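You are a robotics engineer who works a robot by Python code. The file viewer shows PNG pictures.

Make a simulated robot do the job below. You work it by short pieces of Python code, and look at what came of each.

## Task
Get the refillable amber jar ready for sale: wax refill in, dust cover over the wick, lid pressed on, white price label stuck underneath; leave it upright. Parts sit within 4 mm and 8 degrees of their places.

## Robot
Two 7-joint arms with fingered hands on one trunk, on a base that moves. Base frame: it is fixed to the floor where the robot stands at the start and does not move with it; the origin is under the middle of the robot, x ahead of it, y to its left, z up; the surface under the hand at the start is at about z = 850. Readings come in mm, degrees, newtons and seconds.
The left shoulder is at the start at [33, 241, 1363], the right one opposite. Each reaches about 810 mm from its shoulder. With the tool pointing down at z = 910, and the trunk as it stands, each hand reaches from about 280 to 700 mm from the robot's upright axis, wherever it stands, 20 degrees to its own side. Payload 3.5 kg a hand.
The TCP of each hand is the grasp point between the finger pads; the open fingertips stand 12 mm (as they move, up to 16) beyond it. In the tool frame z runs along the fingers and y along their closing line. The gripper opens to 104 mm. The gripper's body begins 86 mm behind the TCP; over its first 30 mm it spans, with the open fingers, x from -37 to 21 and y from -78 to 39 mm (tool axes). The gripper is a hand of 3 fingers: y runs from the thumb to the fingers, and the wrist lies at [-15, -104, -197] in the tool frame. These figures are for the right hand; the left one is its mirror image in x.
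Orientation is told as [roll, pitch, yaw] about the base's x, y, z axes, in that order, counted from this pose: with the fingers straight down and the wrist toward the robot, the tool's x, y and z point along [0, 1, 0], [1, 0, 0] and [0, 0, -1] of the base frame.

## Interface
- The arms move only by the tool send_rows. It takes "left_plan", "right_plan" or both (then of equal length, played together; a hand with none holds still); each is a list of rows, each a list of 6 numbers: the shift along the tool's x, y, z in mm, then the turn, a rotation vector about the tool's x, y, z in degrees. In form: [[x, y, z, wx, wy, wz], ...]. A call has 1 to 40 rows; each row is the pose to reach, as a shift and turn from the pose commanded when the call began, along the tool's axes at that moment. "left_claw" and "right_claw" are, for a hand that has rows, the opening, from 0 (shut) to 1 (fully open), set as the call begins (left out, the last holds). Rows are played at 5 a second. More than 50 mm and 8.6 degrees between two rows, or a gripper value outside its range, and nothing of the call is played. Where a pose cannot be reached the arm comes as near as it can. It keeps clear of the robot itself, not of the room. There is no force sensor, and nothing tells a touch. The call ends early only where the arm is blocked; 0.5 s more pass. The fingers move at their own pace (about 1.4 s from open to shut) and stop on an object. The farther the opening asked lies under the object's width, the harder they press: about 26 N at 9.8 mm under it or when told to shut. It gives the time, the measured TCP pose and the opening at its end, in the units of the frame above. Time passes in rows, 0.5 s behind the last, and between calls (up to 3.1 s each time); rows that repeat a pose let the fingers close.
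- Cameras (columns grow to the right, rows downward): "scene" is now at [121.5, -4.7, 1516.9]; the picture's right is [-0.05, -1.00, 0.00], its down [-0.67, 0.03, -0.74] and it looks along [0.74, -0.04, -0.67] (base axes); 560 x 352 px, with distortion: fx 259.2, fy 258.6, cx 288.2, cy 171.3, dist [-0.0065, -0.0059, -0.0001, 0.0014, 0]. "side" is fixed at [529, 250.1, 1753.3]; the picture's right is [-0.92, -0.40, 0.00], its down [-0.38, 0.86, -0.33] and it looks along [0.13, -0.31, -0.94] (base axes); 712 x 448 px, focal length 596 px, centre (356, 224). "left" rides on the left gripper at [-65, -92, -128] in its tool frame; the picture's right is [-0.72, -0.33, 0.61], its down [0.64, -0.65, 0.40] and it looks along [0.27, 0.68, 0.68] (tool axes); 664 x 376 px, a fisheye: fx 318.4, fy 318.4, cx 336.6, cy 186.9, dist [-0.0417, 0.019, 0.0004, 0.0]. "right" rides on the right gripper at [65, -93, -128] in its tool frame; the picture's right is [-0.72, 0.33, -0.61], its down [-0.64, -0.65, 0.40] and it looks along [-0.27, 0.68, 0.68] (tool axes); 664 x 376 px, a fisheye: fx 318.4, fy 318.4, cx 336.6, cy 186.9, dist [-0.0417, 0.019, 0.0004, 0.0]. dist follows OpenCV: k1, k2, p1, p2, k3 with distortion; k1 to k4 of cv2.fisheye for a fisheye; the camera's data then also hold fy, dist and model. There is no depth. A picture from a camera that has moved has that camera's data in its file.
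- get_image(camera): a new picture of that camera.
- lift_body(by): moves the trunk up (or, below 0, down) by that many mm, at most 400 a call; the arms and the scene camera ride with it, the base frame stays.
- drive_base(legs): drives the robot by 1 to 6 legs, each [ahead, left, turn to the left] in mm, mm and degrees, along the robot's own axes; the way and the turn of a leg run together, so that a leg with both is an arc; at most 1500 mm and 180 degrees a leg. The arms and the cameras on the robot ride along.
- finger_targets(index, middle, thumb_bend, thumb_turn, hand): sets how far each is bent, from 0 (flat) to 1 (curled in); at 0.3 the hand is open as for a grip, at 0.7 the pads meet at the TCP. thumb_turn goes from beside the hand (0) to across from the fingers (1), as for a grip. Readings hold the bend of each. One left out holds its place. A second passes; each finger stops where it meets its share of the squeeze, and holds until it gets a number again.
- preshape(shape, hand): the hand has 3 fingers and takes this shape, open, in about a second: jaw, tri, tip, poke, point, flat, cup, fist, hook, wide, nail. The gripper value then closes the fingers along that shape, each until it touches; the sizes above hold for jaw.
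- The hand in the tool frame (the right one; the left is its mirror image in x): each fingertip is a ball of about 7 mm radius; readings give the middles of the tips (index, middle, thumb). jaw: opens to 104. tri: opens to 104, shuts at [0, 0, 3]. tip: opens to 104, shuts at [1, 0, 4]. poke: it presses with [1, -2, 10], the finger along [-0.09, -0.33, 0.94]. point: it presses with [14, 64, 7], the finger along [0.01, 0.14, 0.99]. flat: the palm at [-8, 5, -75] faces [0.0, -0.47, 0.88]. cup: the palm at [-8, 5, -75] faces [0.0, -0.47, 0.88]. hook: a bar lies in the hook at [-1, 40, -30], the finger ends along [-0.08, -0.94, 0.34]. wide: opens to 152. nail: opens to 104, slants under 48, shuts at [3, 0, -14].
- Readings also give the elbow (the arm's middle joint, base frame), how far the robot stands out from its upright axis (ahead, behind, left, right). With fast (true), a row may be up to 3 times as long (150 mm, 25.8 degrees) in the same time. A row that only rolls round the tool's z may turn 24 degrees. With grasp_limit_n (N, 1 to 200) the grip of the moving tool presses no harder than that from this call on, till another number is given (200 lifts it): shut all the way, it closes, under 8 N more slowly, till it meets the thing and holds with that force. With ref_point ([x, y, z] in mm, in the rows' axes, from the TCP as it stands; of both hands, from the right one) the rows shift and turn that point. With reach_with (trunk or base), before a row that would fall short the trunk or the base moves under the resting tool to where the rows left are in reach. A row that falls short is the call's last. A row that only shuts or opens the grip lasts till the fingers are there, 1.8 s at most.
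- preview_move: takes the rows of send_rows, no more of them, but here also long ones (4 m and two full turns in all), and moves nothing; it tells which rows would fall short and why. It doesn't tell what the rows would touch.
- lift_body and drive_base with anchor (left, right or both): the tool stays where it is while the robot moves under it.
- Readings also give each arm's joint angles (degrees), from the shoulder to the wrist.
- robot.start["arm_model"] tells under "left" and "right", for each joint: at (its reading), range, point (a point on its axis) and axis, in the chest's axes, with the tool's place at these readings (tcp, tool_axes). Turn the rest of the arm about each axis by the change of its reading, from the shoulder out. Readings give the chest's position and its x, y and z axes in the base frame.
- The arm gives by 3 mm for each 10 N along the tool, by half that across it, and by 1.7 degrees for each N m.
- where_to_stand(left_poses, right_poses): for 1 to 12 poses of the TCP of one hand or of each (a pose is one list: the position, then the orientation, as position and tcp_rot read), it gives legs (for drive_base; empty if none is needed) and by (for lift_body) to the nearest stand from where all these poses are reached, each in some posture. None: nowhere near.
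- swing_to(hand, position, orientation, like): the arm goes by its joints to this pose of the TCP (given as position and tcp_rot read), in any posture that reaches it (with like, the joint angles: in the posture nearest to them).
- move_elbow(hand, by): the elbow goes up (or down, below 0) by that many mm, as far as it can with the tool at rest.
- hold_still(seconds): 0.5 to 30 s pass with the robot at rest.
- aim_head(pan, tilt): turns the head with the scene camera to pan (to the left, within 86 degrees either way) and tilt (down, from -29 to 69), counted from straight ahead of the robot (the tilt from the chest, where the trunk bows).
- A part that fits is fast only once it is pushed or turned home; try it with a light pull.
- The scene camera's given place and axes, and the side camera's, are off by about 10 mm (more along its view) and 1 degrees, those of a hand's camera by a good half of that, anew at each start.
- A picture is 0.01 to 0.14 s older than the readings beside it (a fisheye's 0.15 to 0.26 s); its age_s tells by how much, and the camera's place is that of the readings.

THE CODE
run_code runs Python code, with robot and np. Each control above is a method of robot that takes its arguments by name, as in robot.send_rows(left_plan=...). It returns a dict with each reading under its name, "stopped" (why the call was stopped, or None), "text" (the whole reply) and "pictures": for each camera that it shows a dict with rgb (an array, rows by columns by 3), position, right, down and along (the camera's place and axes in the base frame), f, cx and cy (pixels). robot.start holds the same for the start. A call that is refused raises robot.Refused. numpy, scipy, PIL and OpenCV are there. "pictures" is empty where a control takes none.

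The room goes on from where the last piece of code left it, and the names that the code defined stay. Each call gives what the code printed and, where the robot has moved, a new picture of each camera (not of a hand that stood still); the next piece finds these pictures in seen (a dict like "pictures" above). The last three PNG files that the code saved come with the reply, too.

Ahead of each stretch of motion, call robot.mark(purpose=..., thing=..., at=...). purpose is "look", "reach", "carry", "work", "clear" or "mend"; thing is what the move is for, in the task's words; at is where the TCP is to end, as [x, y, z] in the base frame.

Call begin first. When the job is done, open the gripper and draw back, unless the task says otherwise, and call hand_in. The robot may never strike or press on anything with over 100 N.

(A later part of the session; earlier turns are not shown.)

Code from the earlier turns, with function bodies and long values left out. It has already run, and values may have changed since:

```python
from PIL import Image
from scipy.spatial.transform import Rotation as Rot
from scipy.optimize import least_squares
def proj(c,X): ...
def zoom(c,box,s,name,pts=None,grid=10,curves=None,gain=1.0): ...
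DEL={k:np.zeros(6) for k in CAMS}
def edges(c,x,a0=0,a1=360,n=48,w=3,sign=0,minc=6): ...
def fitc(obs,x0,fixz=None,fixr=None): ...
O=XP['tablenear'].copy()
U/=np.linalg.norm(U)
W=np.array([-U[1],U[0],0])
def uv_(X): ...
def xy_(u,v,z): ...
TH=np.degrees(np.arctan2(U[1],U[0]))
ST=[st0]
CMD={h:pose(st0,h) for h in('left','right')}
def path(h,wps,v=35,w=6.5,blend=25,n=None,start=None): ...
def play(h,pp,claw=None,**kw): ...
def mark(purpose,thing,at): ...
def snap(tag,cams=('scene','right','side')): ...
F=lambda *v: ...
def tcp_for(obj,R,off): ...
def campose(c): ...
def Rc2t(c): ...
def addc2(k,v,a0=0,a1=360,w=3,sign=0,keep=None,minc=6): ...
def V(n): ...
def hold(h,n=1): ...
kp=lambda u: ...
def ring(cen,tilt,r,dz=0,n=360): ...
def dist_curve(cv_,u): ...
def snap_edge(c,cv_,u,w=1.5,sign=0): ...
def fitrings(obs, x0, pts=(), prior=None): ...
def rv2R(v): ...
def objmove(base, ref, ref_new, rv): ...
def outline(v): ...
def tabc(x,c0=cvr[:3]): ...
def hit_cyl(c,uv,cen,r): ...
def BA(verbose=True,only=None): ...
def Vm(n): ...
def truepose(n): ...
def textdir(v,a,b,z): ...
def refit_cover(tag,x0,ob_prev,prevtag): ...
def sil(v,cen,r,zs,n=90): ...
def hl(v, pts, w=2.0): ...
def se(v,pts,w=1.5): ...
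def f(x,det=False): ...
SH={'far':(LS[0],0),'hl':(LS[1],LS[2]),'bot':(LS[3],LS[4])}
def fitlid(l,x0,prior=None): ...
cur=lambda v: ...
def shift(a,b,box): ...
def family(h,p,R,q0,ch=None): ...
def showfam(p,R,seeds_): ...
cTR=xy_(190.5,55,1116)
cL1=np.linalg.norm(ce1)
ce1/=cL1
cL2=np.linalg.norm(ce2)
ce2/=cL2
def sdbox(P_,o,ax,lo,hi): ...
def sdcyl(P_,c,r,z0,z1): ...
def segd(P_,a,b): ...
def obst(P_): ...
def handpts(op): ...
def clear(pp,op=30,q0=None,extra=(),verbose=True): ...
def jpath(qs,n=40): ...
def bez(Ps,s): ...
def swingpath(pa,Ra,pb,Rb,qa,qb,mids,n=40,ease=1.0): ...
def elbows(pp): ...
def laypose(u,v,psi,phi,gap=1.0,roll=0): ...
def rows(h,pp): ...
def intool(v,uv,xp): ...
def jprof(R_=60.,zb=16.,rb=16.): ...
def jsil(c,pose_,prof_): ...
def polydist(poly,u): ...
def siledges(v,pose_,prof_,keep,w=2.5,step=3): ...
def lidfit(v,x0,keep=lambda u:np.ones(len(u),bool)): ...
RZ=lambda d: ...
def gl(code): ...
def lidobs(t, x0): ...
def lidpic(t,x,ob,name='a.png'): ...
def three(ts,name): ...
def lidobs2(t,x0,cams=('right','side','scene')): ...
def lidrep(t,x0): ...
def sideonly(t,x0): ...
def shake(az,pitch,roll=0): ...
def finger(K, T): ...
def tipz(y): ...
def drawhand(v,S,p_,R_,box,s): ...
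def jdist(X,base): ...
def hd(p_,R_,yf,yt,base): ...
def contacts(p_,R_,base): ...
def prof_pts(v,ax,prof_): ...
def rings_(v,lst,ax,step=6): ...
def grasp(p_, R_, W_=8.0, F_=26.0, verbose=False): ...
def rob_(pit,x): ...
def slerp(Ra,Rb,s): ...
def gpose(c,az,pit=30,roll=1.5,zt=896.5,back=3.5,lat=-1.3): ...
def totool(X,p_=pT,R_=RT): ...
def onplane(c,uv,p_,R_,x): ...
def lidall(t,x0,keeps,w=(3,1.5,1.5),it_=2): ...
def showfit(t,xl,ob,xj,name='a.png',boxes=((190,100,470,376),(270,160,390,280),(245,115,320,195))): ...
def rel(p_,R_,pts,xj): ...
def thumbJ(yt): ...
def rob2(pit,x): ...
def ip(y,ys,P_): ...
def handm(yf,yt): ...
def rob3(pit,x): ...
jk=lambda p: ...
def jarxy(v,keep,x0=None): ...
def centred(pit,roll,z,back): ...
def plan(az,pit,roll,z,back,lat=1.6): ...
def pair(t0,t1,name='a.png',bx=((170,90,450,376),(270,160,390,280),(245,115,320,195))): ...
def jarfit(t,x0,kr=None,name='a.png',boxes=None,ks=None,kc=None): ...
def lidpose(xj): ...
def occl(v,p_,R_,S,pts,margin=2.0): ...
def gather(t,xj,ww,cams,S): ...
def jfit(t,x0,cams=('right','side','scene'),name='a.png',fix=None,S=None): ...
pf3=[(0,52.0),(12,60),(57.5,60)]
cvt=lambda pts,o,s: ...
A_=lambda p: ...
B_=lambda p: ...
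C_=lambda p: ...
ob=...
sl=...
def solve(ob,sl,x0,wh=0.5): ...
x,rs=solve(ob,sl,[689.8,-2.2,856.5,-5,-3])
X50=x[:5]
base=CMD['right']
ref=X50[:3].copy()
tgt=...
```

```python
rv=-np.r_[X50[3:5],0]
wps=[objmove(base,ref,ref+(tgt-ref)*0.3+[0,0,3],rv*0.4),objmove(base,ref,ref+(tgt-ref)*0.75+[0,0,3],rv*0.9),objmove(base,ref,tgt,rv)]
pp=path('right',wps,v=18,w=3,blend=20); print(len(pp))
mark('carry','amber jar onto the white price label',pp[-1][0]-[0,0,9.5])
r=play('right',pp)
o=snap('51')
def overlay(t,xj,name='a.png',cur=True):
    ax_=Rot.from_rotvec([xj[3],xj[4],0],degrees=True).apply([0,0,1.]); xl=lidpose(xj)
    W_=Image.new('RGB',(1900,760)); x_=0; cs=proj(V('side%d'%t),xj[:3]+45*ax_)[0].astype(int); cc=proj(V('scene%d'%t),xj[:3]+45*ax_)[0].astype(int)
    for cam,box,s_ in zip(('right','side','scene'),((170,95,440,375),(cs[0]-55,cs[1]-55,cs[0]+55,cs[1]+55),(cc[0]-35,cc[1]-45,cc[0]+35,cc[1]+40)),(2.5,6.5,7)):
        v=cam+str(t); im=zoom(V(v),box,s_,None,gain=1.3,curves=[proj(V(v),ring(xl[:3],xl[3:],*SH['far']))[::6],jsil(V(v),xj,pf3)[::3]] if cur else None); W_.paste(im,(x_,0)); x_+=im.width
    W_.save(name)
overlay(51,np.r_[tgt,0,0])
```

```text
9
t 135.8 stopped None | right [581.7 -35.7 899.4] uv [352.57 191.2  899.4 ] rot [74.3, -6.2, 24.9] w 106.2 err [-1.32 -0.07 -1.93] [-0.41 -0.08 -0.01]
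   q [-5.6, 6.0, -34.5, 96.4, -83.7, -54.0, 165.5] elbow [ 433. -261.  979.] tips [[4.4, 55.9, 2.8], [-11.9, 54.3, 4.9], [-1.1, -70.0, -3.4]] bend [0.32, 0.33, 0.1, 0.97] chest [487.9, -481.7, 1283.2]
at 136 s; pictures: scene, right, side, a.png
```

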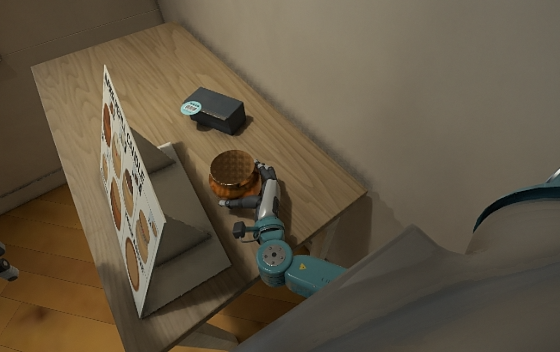

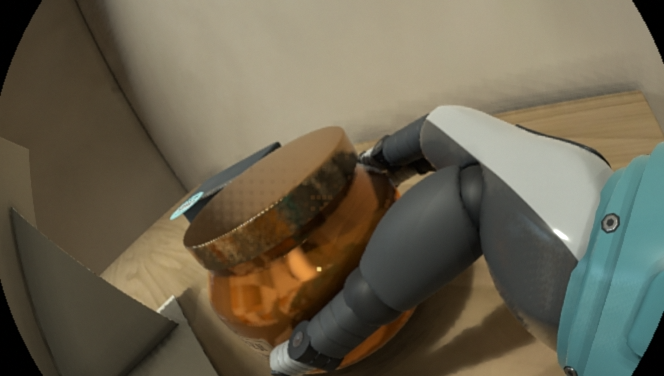

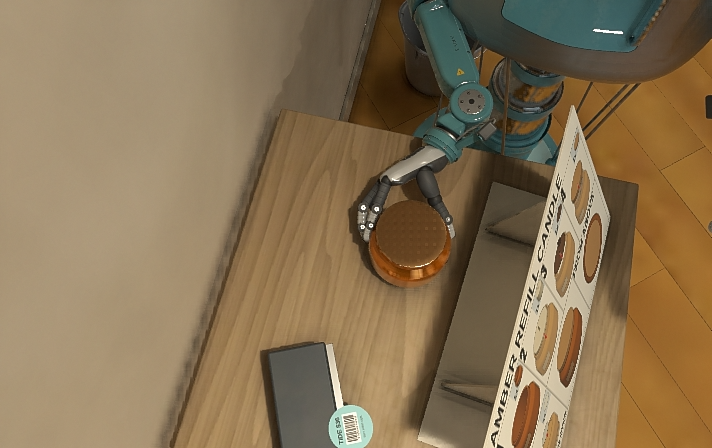

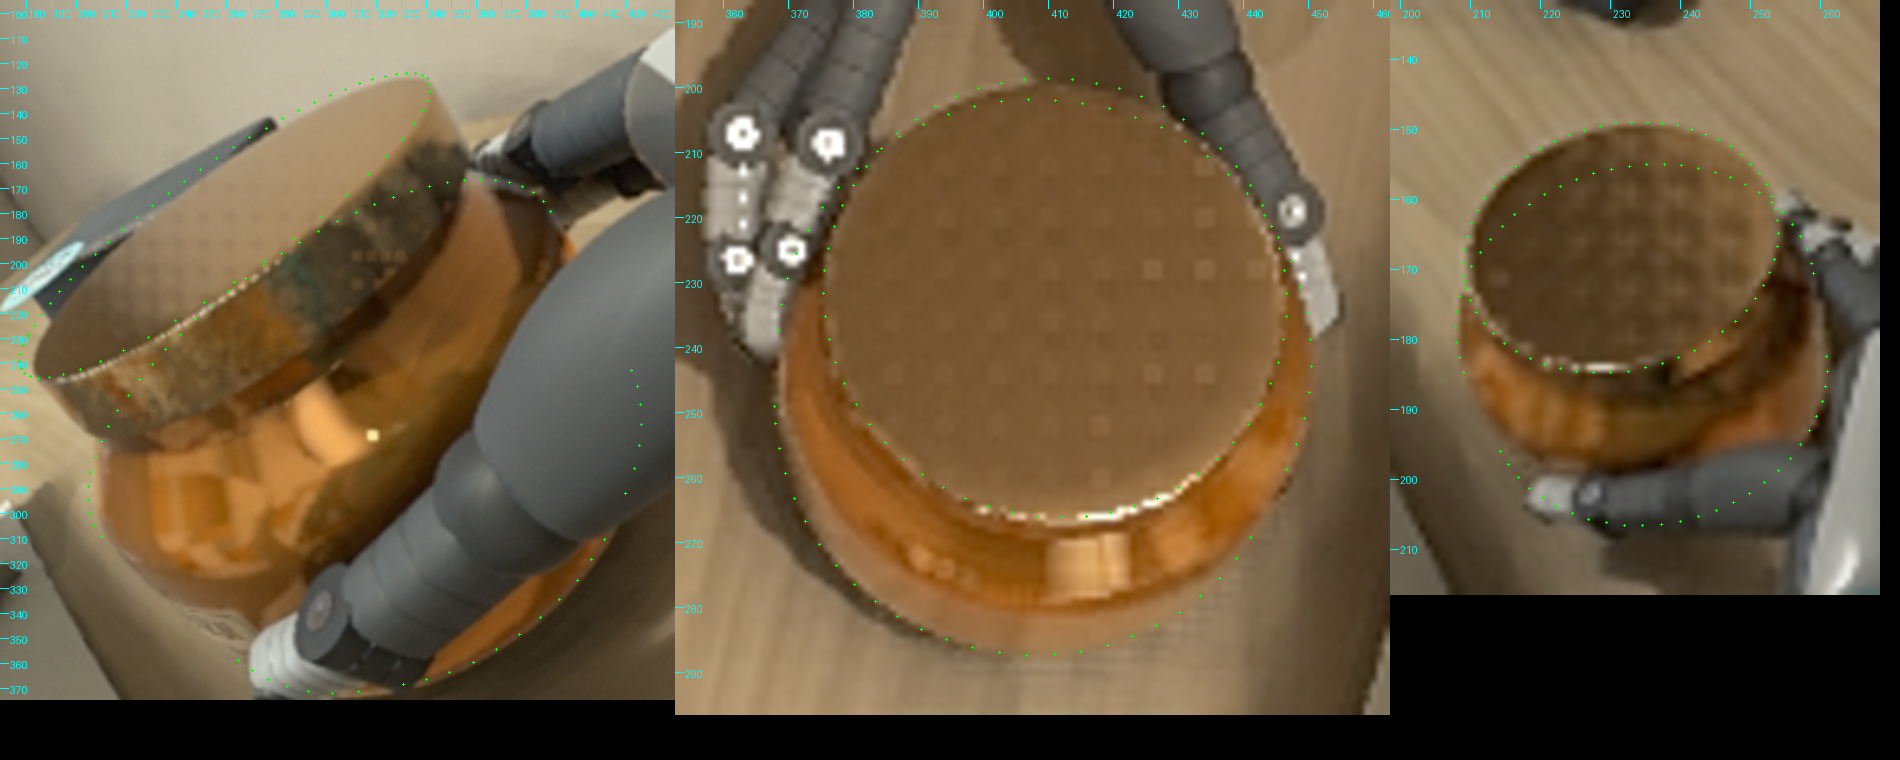

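```python
zoom(V('right51'),(175,110,425,376),5.4,'a.png',gain=1.3)
zoom(V('side51'),(357,190,464,295),12,'b.png',gain=1.4)
zoom(V('scene51'),(198,138,273,213),14,'c.png',gain=1.6)
_=jfit(51,[570.4,-24.7,858,0,0],name=None); _=jfit(51,[570.4,-24.7,858,0,0],cams=('side','scene'),name=None)
```

```text
51 ('right', 'side', 'scene') bottom [572.1 -24.2 856.9] txy [-0.3 -0.6] tilt 0.6 toward 153 low edge 856.3 handoff [0.6 0.5 0.3] rms 0.41
51 ('side', 'scene') bottom [572.  -24.1 856.8] txy [-0.2 -0.5] tilt 0.5 toward 162 low edge 856.3 handoff [0. 0. 0.] rms 0.41
at 136 s; pictures: a.png, b.png, c.png
```

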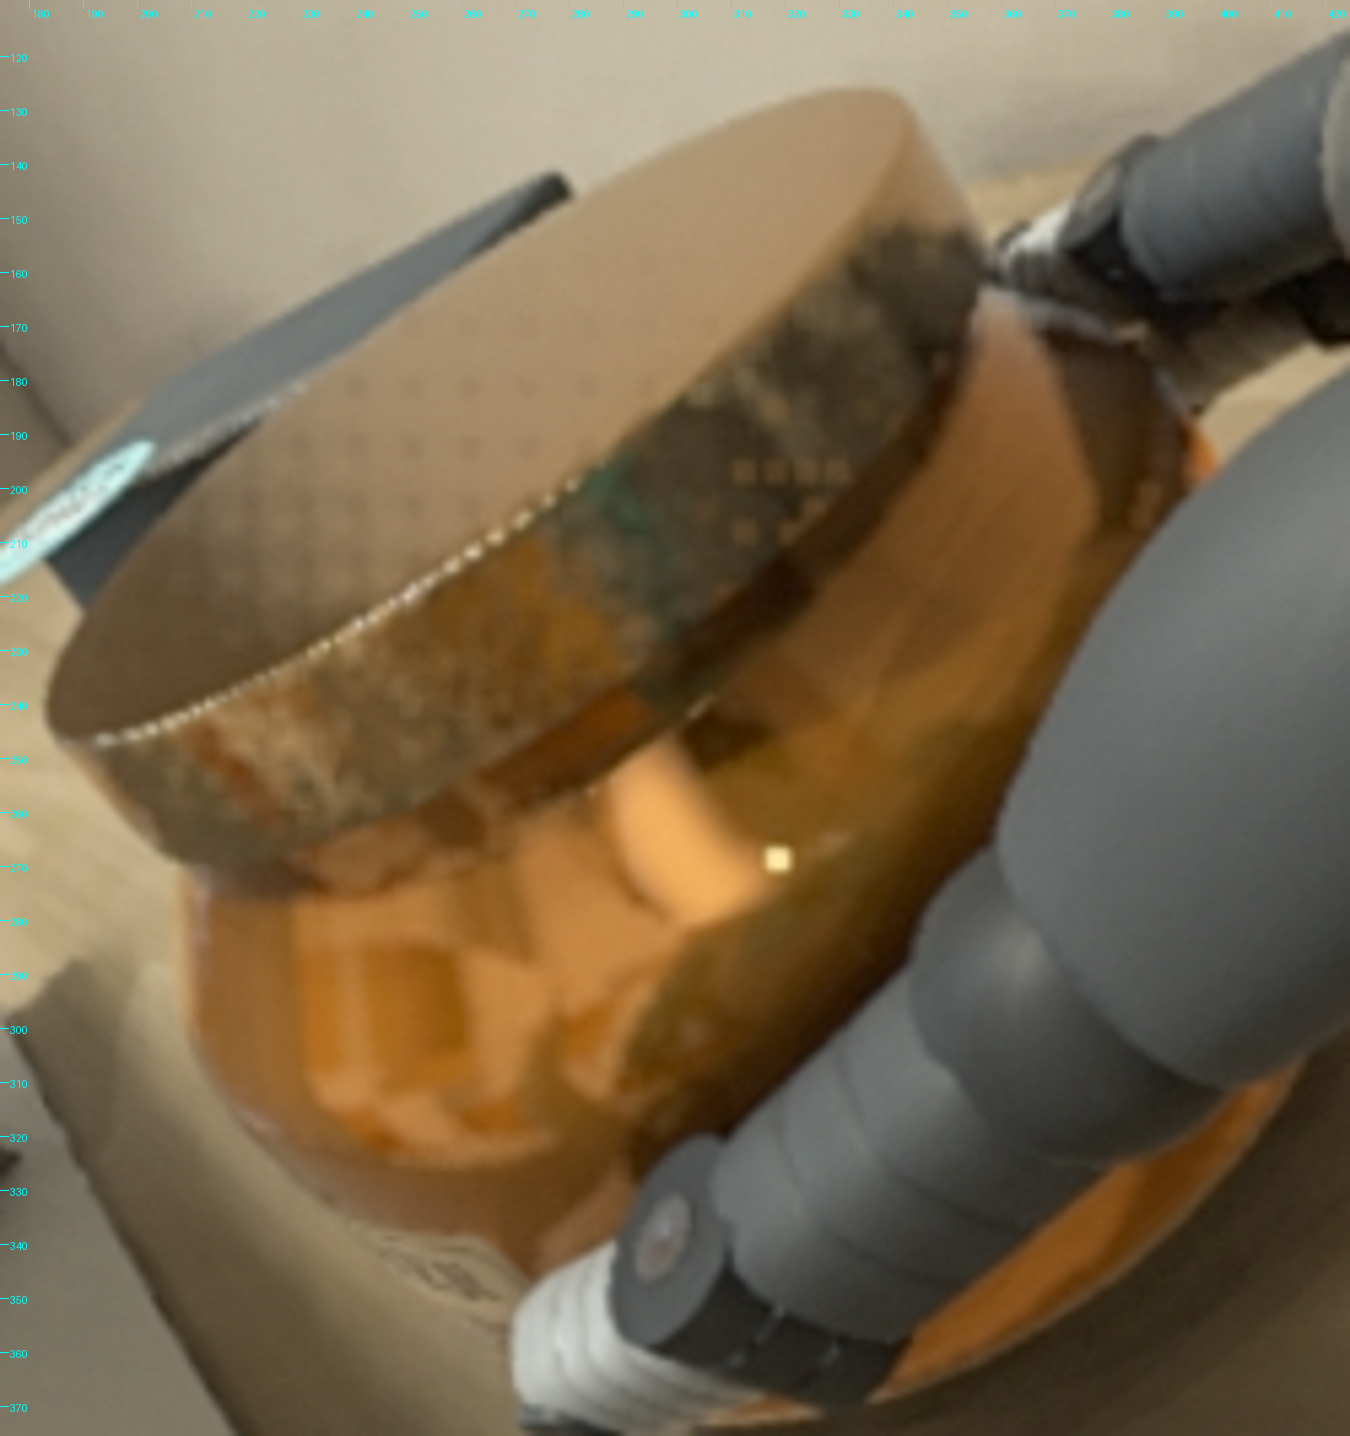

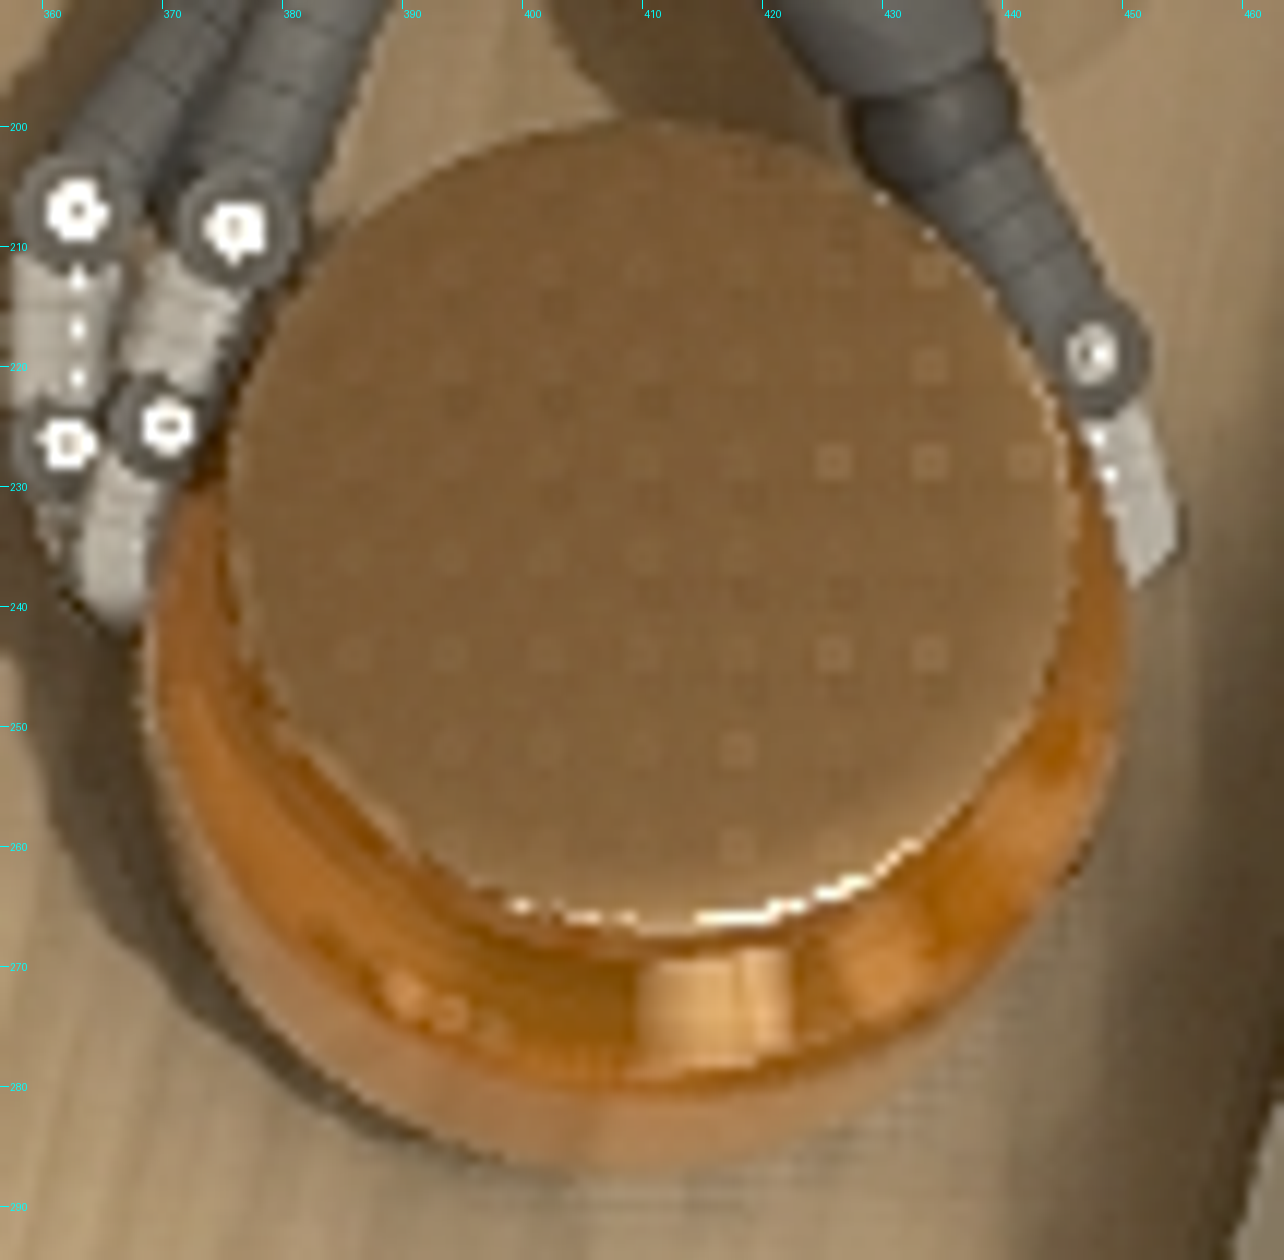

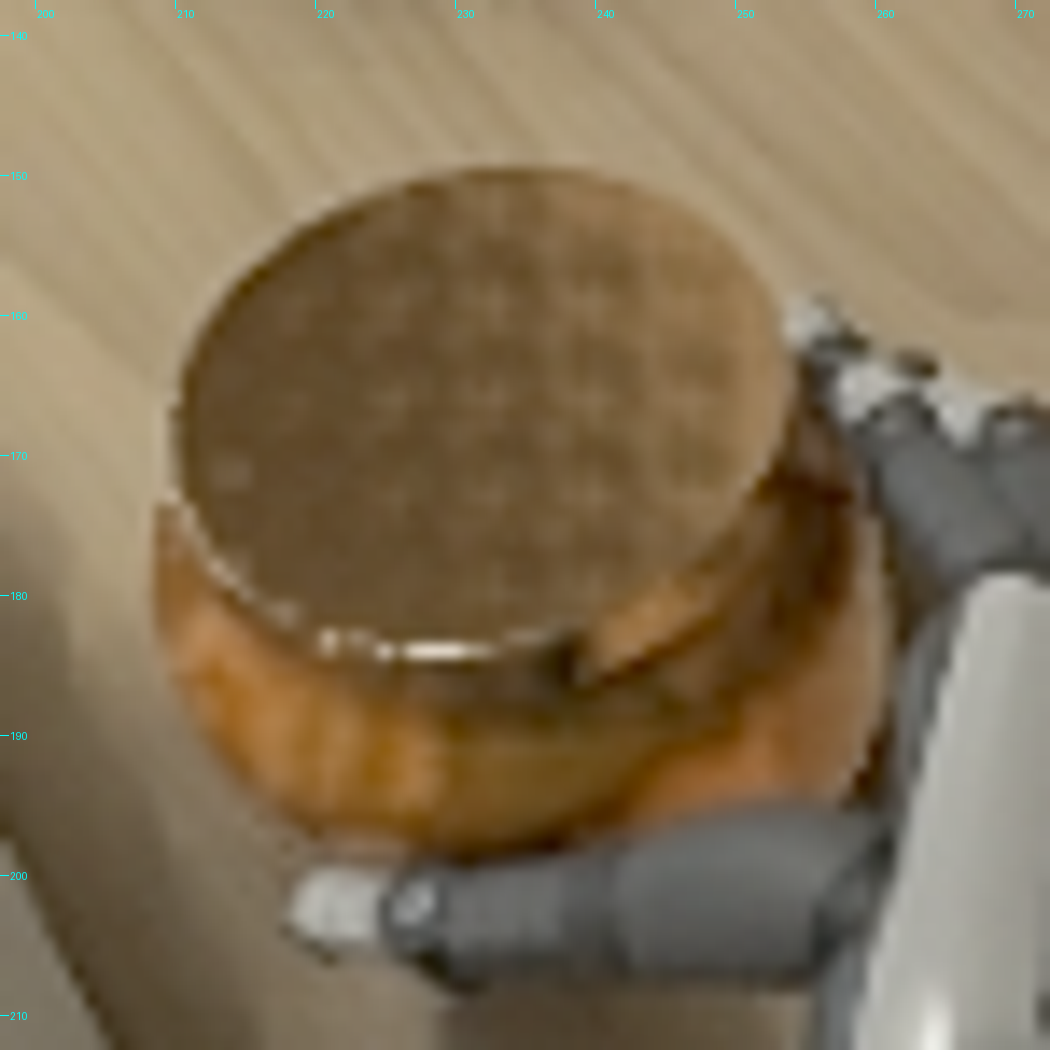

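```python
B_=lambda p:cvt(p,(357,190),12); C_=lambda p:cvt(p,(198,138),14)
ob=[('right51','far',se('right51',A_([(850,87),(760,110),(660,153),(560,208),(460,268),(360,342),(240,437),(160,515),(95,595),(55,665)]),w=2)),
    ('right51','hl',A_([(105,740),(200,708),(355,627),(410,594),(473,550),(520,521),(572,486)])),
    ('side51','far',B_([(660,117),(560,127),(470,156),(380,207),(760,130),(830,160)])),
    ('side51','hl',B_([(882,198),(930,234),(1055,415),(910,847),(850,885),(790,908),(720,919),(627,920),(590,917),(520,906)])),
    ('scene51','far',C_([(520,166),(420,180),(330,212),(240,283),(185,370),(620,178),(710,218),(770,290)])),
    ('scene51','hl',C_([(225,573),(330,640),(387,651),(440,651)]))]
sl=[('right51',A_([(870,1402),(1000,1350),(1120,1268),(1220,1168),(1300,1063),(760,1427),(240,1118),(310,1195)])),
    ('side51',B_([(141,660),(150,770),(185,880),(245,985),(330,1080),(430,1142),(530,1172),(620,1178),(720,1165),(830,1118),(940,1035),(1040,920),(1105,790),(1128,650),(1115,540)])),
    ('scene51',C_([(152,570),(165,665),(215,760),(280,832),(890,620),(882,710),(850,790)]))]
x,rs=solve(ob,sl,[571,-24.5,857,0,0]); X51=x[:5]
for a,b in zip(ob+sl,rs): print(a[0],b.round(1))
_=solve([o_ for o_ in ob if o_[0][0]=='s'],sl[1:],X51)
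_=solve([o_ for o_ in ob if o_[0][0]=='r'],sl[:1],X51)
print(jarxy('side51',lambda p:p[1]>245,X51))
```

```text
bottom [570.7 -24.9 857.9] txy [-0.5 -0.3] tilt 0.6 toward 115 low edge 857.4 handoff [ 0.2  0.4 -0.5] rms 0.52
right51 [-0.4 -0.3 -0.2 -0.3 -0.   0.  -1.   0.2  0.5  0.8]
right51 [ 0.2  0.2  0.  -0.1 -0.  -0.4 -0.6]
side51 [-0.   0.2  0.4  0.2 -0.3  0.1]
side51 [ 0.5  0.4  0.1  0.1 -0.1 -0.1  0.2  0.3  0.1 -0.4]
scene51 [ 0.   0.2  0.   0.3  0.5 -0.1 -0.4 -0.2]
scene51 [0.6 0.3 0.4 0.6]
right51 [ 0.2 -0.5 -1.  -1.   0.2  0.9 -0.   1. ]
side51 [-0.3 -0.9 -1.3 -1.1 -0.3  0.2  0.3  0.2  0.  -0.6 -0.8  0.5  0.6  0.3  0.1]
scene51 [-0.3 -0.1 -0.4 -2.2  0.1 -0.1 -0. ]
bottom [570.  -25.8 857.8] txy [-1.3  0.4] tilt 1.3 toward 71 low edge 856.6 handoff [0. 0. 0.] rms 0.48
bottom [571.  -24.3 857.5] txy [-0.4 -0.3] tilt 0.5 toward 130 low edge 857.0 handoff [0. 0. 0.] rms 0.48
(array([571.47, -23.4 ]), np.float64(0.7), 36)
at 136 s; pictures: none, as the robot has not moved
```

```python
base=CMD['right']; ref=np.array([571.2,-24.4,857.3]); rv=np.array([0.4,0.4,0])
pp=[objmove(base,ref,np.array([571.2-0.8*min(1,s),-24.4-0.3*min(1,s),857.3-dz]),rv*min(1,s)) for s,dz in [(0.6,1.5),(1,4),(1,6.3),(1,8.3),(1,10.3),(1,12.3),(1,13),(1,13),(1,13),(1,13)]]
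rr_=robot.preview_move(right_plan=rows('right',pp)); print(rr_['text'][:100]); assert 'fall short' not in rr_['text']
mark('work','white price label',pp[3][0])
r=play('right',pp)
o=snap('52')
X52=jfit(52,[570.4,-24.7,850,0,0]); print(jarxy('side52',lambda p:p[1]>247,[570.4,-24.7,850,0,0]))
```

```text
every row is in reach
right fingertips at the last pose, as now bent (base frame): [[630.0, -9.0, 89
t 137.8 stopped None | right [582.4 -36.6 891.6] uv [353.1  190.19 891.6 ] rot [75.3, -6.5, 24.8] w 106.8 err [-0.13 -0.36  3.44] [ 0.22 -0.34  0.  ]
   q [-5.0, 6.2, -35.1, 93.4, -86.3, -54.2, 169.9] elbow [ 434. -260.  977.] tips [[6.3, 56.4, 4.1], [-11.7, 53.6, 5.4], [0.4, -70.1, -2.5]] bend [0.32, 0.34, 0.1, 0.96] chest [488.5, -482.0, 1284.5]
52 ('right', 'side', 'scene') bottom [570.7 -24.4 849.9] txy [ 0.4 -0.2] tilt 0.5 toward -113 low edge 849.4 handoff [0.1 0.5 1.3] rms 0.43
(array([570.21, -24.35]), np.float64(0.96), 38)
at 138 s; pictures: scene, right, side, a.png
```

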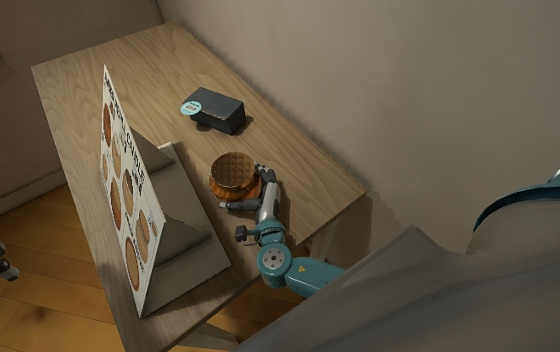

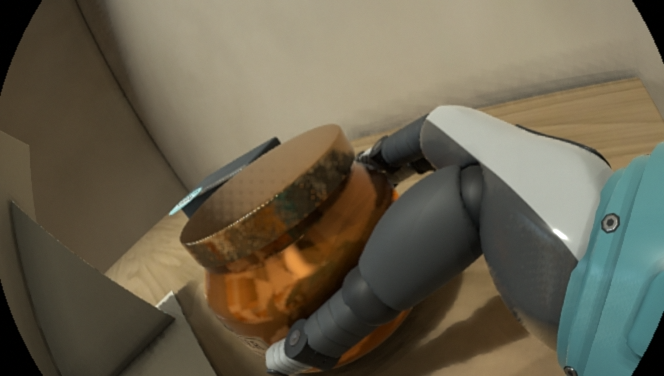

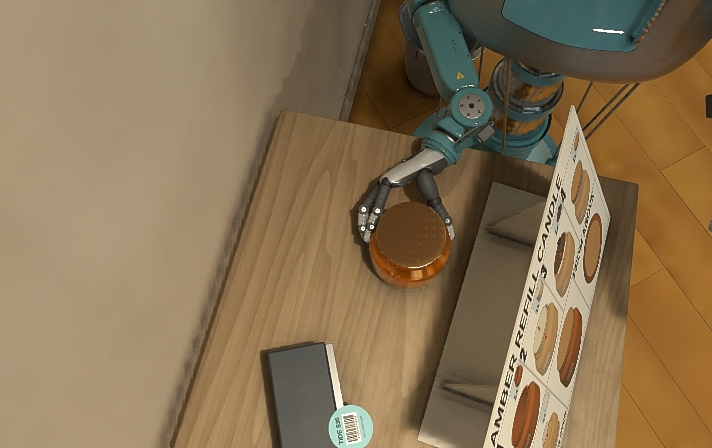

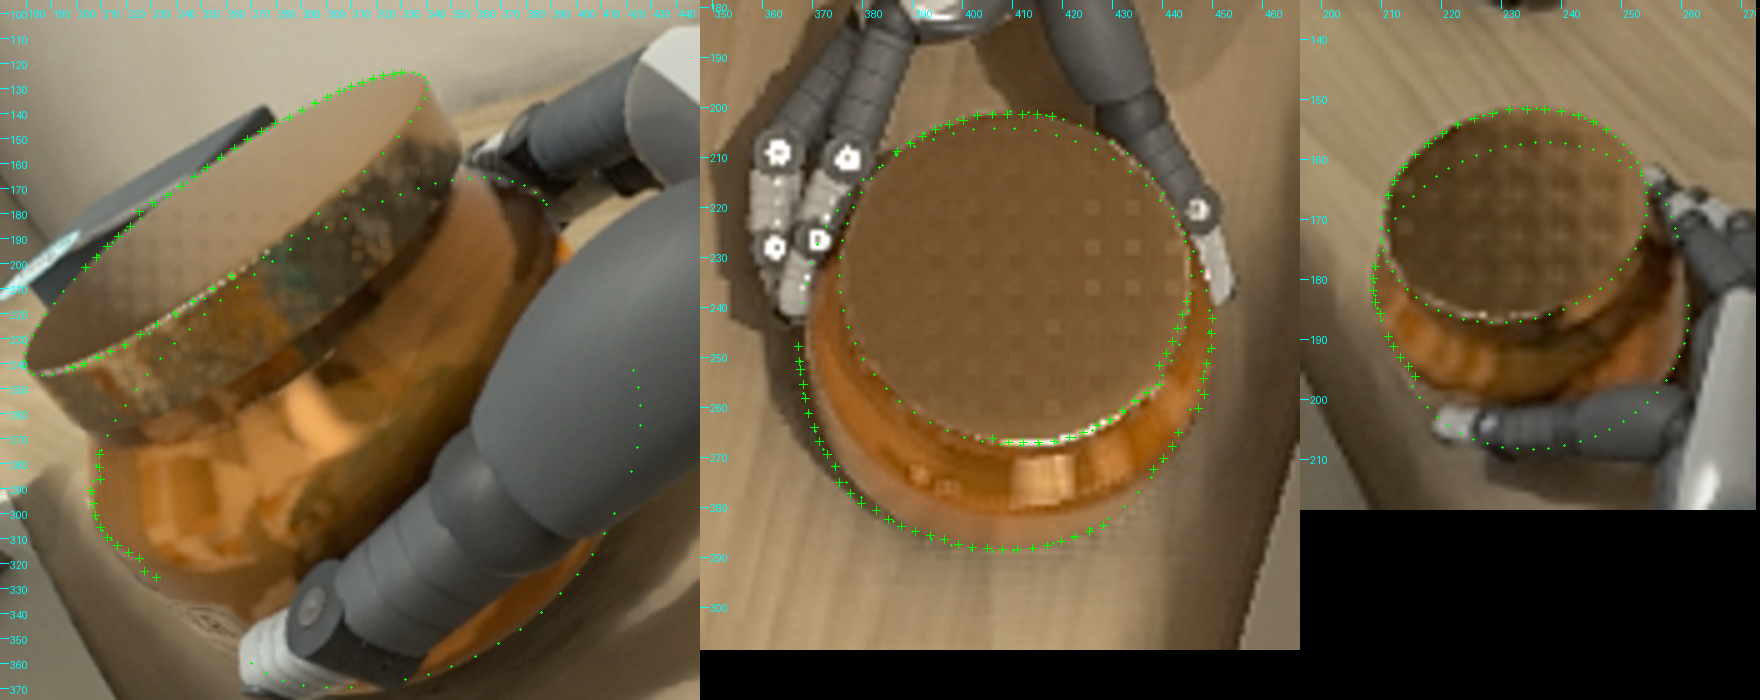

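```python
pb,Rb=CMD['right']; dxy=np.array([698.5-570.3,-1.5+24.4,0])
up_=[(pb+[0,0,z],Rb) for z in (3,6.5,11)]
pp=up_+path('right',[(pb+[0,0,19]+dxy*0.08,Rb),(pb+[0,0,19]+dxy*0.85,Rb),(pb+[0,0,17]+dxy,Rb)],v=20,blend=8,start=up_[-1])
for p_,_ in pp: print((p_-pb).round(1),end=' ')
w1,q1=clear(pp+[(pb+dxy,Rb)],120); print(elbows(pp)[:,0].max())
rr_=robot.preview_move(right_plan=rows('right',pp+[(pb+dxy+[0,0,3],Rb)])); assert 'fall short' not in rr_['text']
mark('carry','amber jar back to its place',pb+dxy+[0,0,5])
r=play('right',pp)
o=snap('53')
overlay(53,np.array([698.5,-1.5,861,0,0]))
zoom(V('side53'),(270,150,480,310),6,'b.png',gain=1.2)
```

```text
[0. 0. 3.] [0.  0.  6.5] [ 0.  0. 11.] [ 5.   0.9 14.8] [16.4  2.9 18.9] [35.1  6.3 19. ] [53.7  9.6 19. ] [72.4 12.9 19. ] [91.  16.3 19. ] [109.6  19.6  18.8] [122.   21.8  17.6] [128.2  22.9  17. ] {'wall': (38, 11, 12), 'table': (16, 12, 18), 'jar': (-48, 6, 1), 'disp': (154, 3, 0), 'card': (113, 2, 10), 'brace': (62, 0, 5)} [-12.   9. -11.  98. -86. -31. 172.]
519.0
t 140.7 stopped None | right [711.1 -13.7 903.5] uv [483.82 189.58 903.5 ] rot [75.0, -6.0, 24.7] w 106.7 err [ 0.37 -0.36 -1.66] [-0.27 -0.01 -0.13]
   q [-9.0, 21.8, -23.4, 102.2, -73.2, -45.0, 170.4] elbow [ 518. -282.  998.] tips [[5.1, 55.4, 3.8], [-11.6, 53.9, 5.4], [-2.6, -69.8, -3.7]] bend [0.32, 0.34, 0.09, 0.98] chest [488.7, -481.1, 1283.7]
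at 141 s; pictures: scene, right, side, a.png, b.png
```

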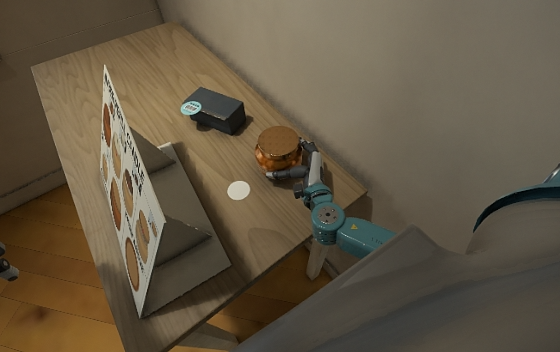

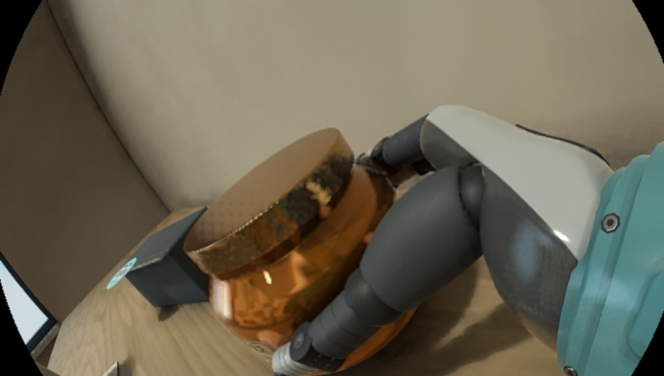

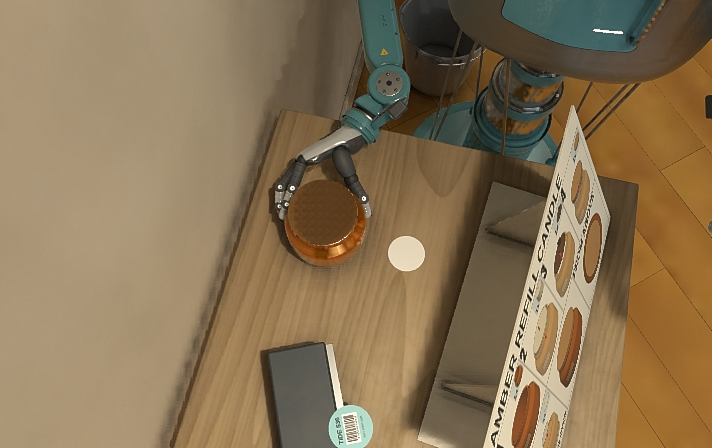

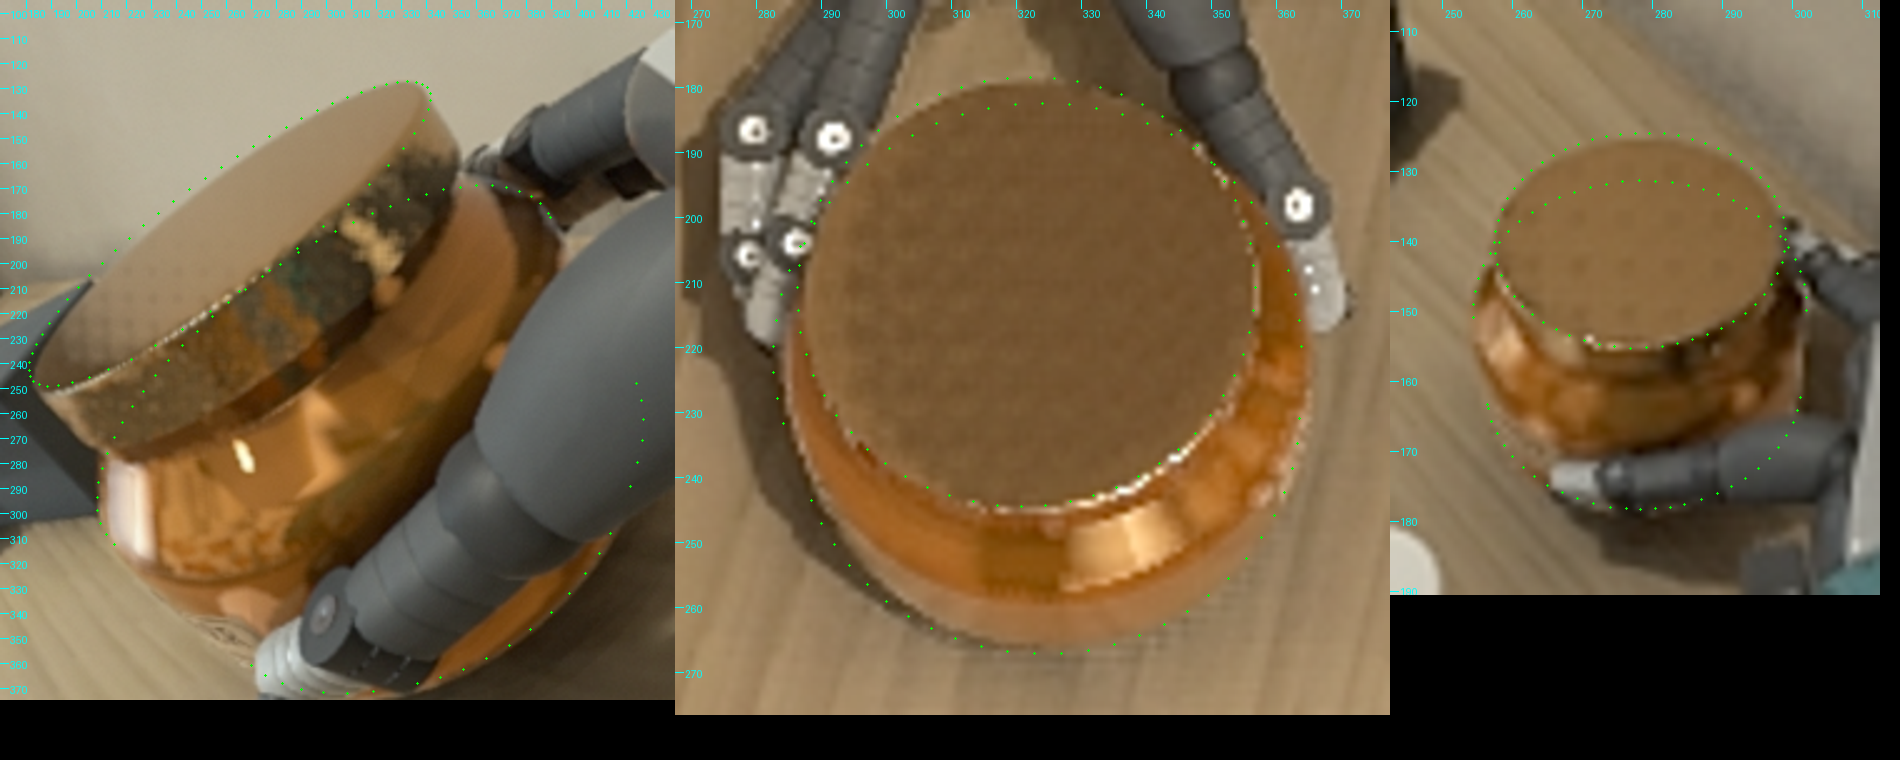

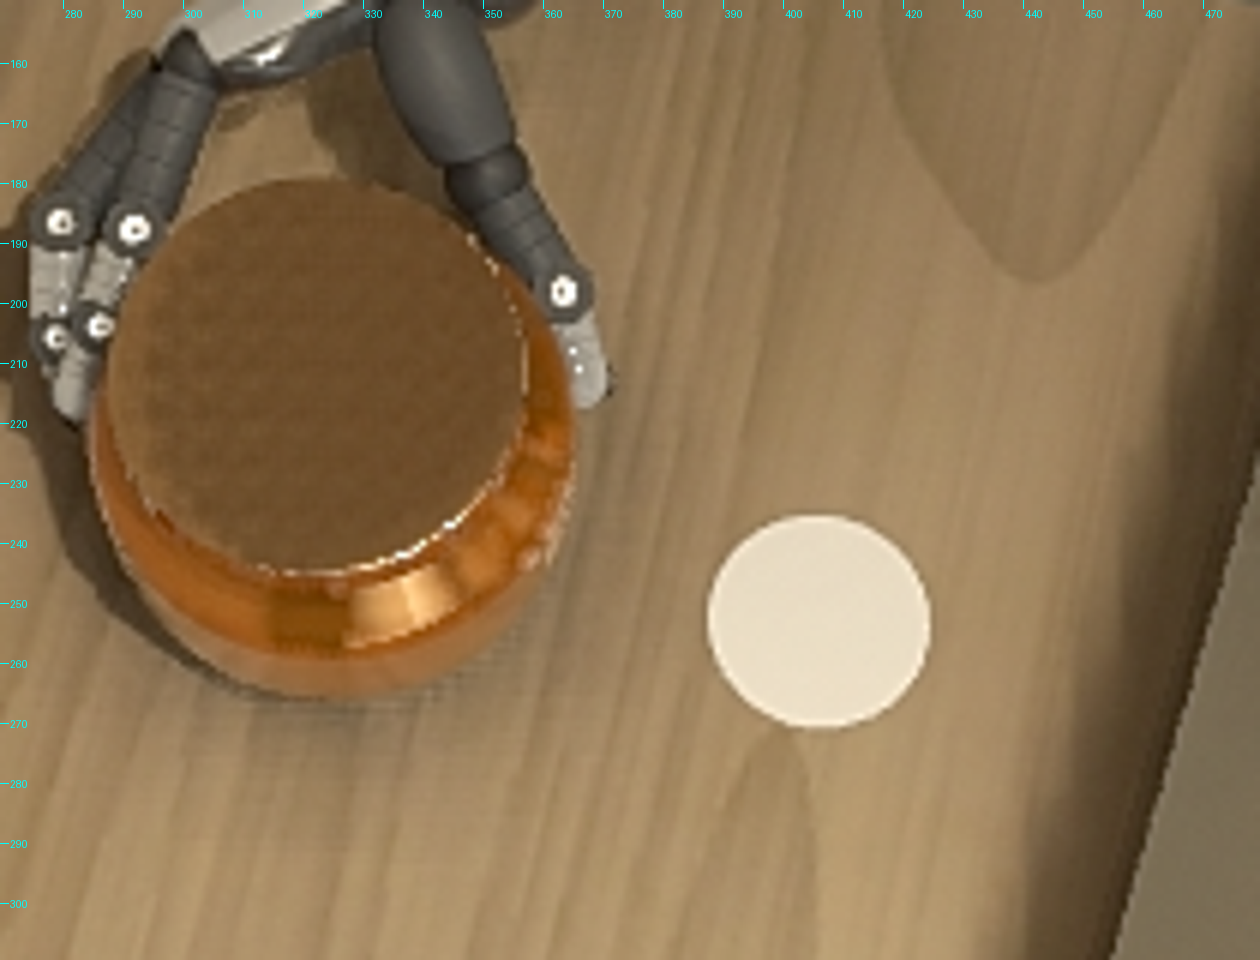

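```python
for v in ['side33','side42','side48','side50','side53','scene50','scene53']:
    c=V(v); x=np.array([570.5,-24.9,850,29.])
    for it in range(2):
        e=edges(c,x,n=90,w=3 if it else 5,sign=-1); x,er=fitc([(c,e)],x,fixz=850)
    print(v,x.round(2),round(er,2),len(e))
W_=Image.new('RGB',(1800,1200))
W_.paste(zoom(V('scene1'),(180,285,240,352),9,None,gain=1.3),(0,0))
W_.paste(zoom(V('scene0'),(180,285,240,352),9,None,gain=1.3),(600,0))
W_.paste(zoom(V('left0'),(420,300,520,376),6,None,gain=1.1),(1200,0))
W_.paste(zoom(V('left6'),(430,50,500,170),5,None,gain=1.3),(0,600))
W_.paste(zoom(V('left2'),(470,40,560,150),5.4,None,gain=1.3),(400,600))
W_.paste(zoom(V('left1'),(0,0,664,376),1.3,None,gain=1.0),(920,600))
W_.save('a.png')
```

```text
side33 [570.28 -24.73 850.    28.93] 0.09 90
side42 [570.28 -24.73 850.    28.93] 0.09 90
side48 [570.29 -24.73 850.    28.93] 0.09 90
side50 [570.27 -24.73 850.    28.92] 0.09 90
side53 [570.28 -24.72 850.    28.93] 0.09 90
scene50 [570.5  -24.66 850.    28.76] 0.07 90
scene53 [570.44 -24.64 850.    28.77] 0.09 90
at 141 s; pictures: a.png
```

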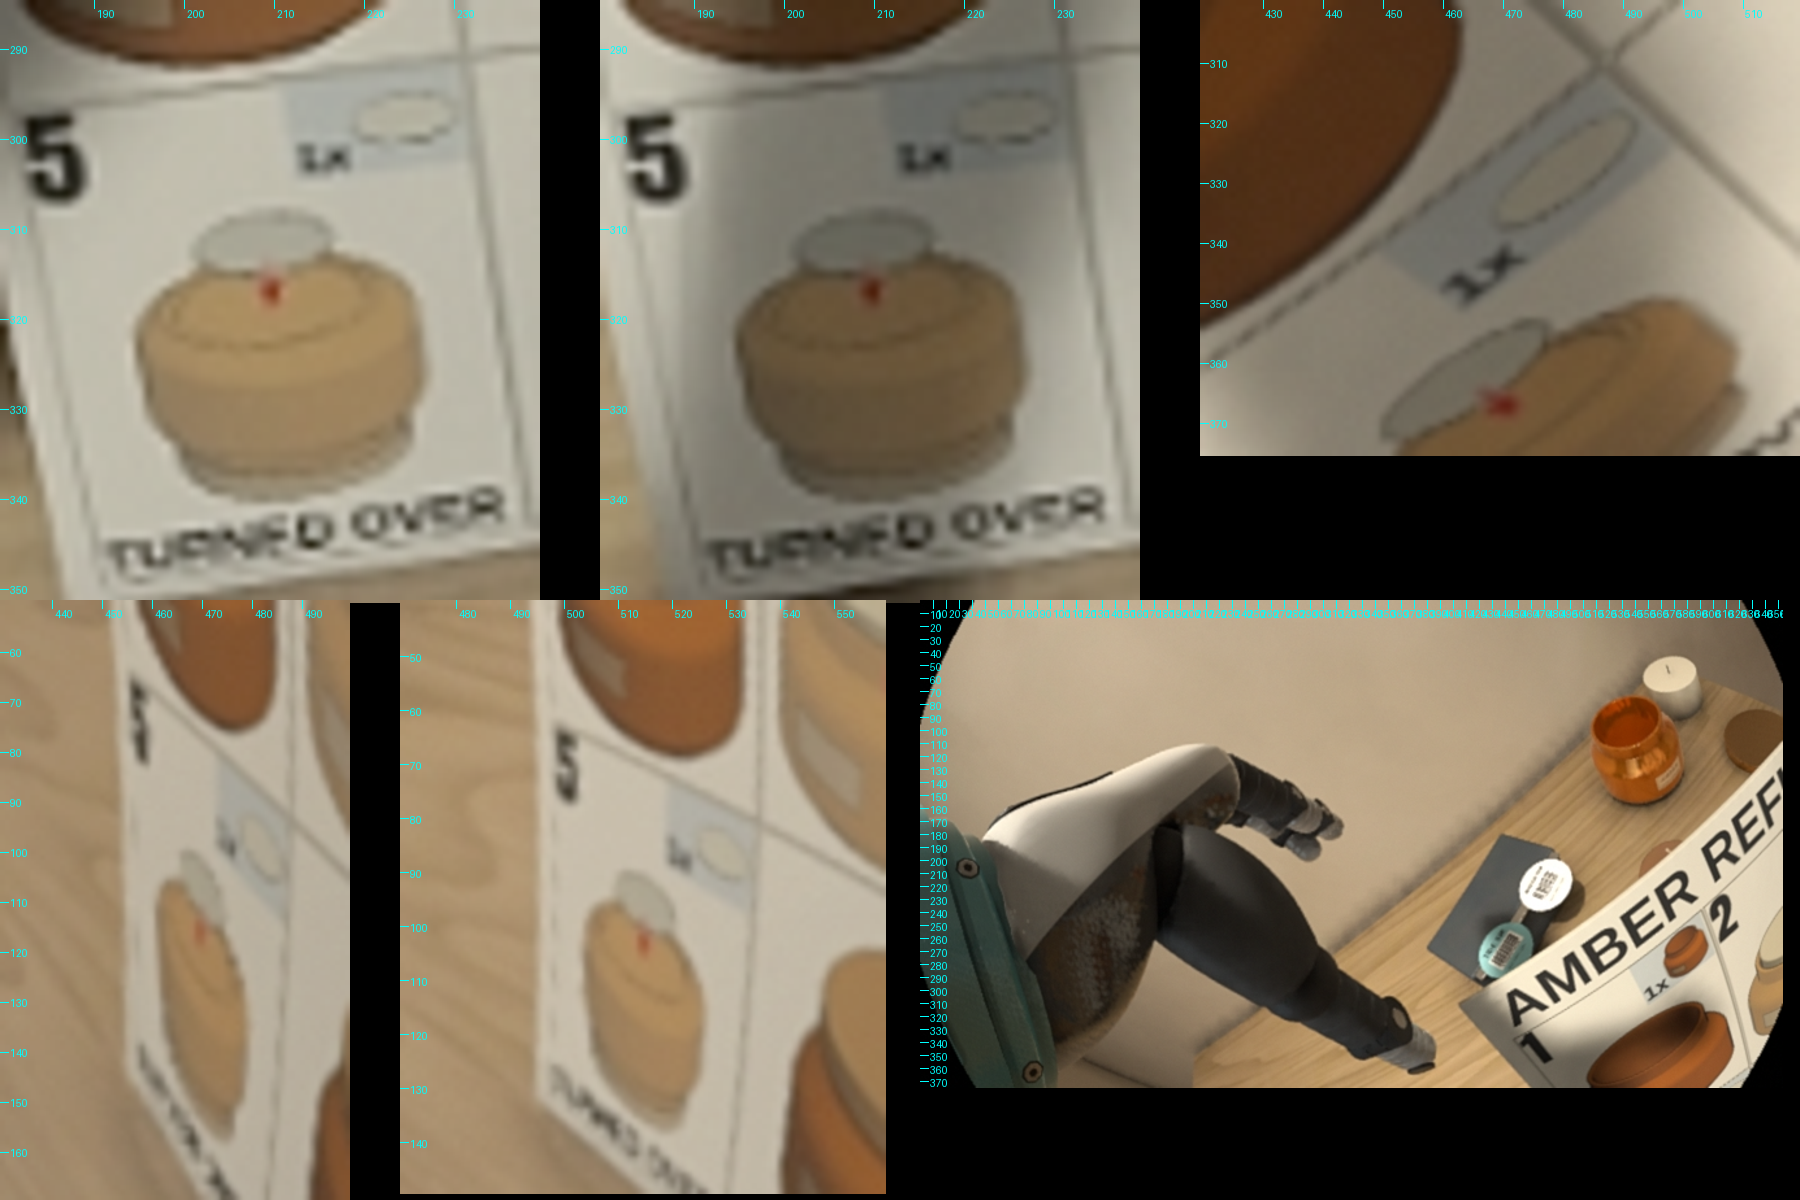

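```python
o=snap('54',cams=('scene','left','side','right'))
st_=ST[0]; print({k:v for k,v in st_.items() if k not in('pictures','text')})
print(O,U,W,TH,'card',uv_(cTR),cTR,ce1,ce2,cL1,cL2); print(DEL)
c=V('side54'); E_=np.array([xy_(u,0,849.5) for u in range(0,620,20)])
i1=zoom(c,(270,60,660,300),4.2,'a.png',gain=1.3,pts=proj(c,E_))
c=V('scene54'); zoom(c,(100,160,400,352),5,'b.png',gain=1.6,pts=proj(c,E_))
Image.fromarray(o['left']['rgb']).resize((1328,752),Image.BICUBIC).save('c.png')
```

```text
{'stopped': None, 'time_s': 140.7, 'left_position': [215.5, -89.7, 1078.0], 'left_tcp_rot': [-0.1, -14.0, 105.3], 'left_grip_width': 103.7, 'left_shape': 'jaw', 'left_bend': [0.3, 0.3, 0.3, 0.97], 'left_fingertips': [[-6.7, 58.0, 3.2], [10.9, 58.9, 3.5], [-0.1, -59.2, 1.2]], 'left_joint angles': [21.2, 10.5, -8.9, 141.0, -4.1, -107.8, 18.4], 'left_elbow': [186.5, -379.3, 1003.4], 'right_position': [711.1, -13.7, 903.5], 'right_tcp_rot': [75.0, -6.0, 24.7], 'right_grip_width': 106.7, 'right_shape': 'wide', 'right_bend': [0.32, 0.34, 0.09, 0.98], 'right_fingertips': [[5.1, 55.4, 3.8], [-11.6, 53.9, 5.4], [-2.6, -69.8, -3.7]], 'right_joint angles': [-9.0, 21.8, -23.4, 102.2, -73.2, -45.0, 170.4], 'right_elbow': [829.6, -471.5, 998.1], "right joints allow a turn about the tool's z of": [160.0, 0.0], 'trunk travel left (down, up)': [-378.0, 376.0], 'robot x, y, heading': [488.7, -511.4, 95.3], 'stands out': [511.0, 240.0, 347.0, 412.0], 'chest position': [488.7, -481.1, 1283.7], 'chest axes': [[-0.0902, 0.9931, -0.0742], [-0.9959, -0.0905, 0.0002], [-0.0065, 0.0739, 0.9972]], 'head pan, tilt': [-33.1, 52.9]}
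[ 269.26 -287.19  848.52] [0.98 0.18 0.  ] [-0.18  0.98  0.  ] 10.359130264556628 card [[ 190.5   55.  1116. ]] [ 446.76 -198.83 1116.  ] [-0.08  1.    0.  ] [-0.49 -0.04 -0.87] 408.91227665600854 304.9184717365787
{'scene': array([0.32, 3.95, 0.31, 1.44, 0.32, 0.23]), 'side': array([-0.31, -3.84,  5.38,  0.51,  0.34,  0.25]), 'right': array([ 1.06,  2.8 , -4.27,  0.07,  0.32,  0.07]), 'left': array([ 0.81, -2.85,  0.04,  0.22, -0.45,  0.08])}
at 141 s; pictures: a.png, b.png, c.png
```

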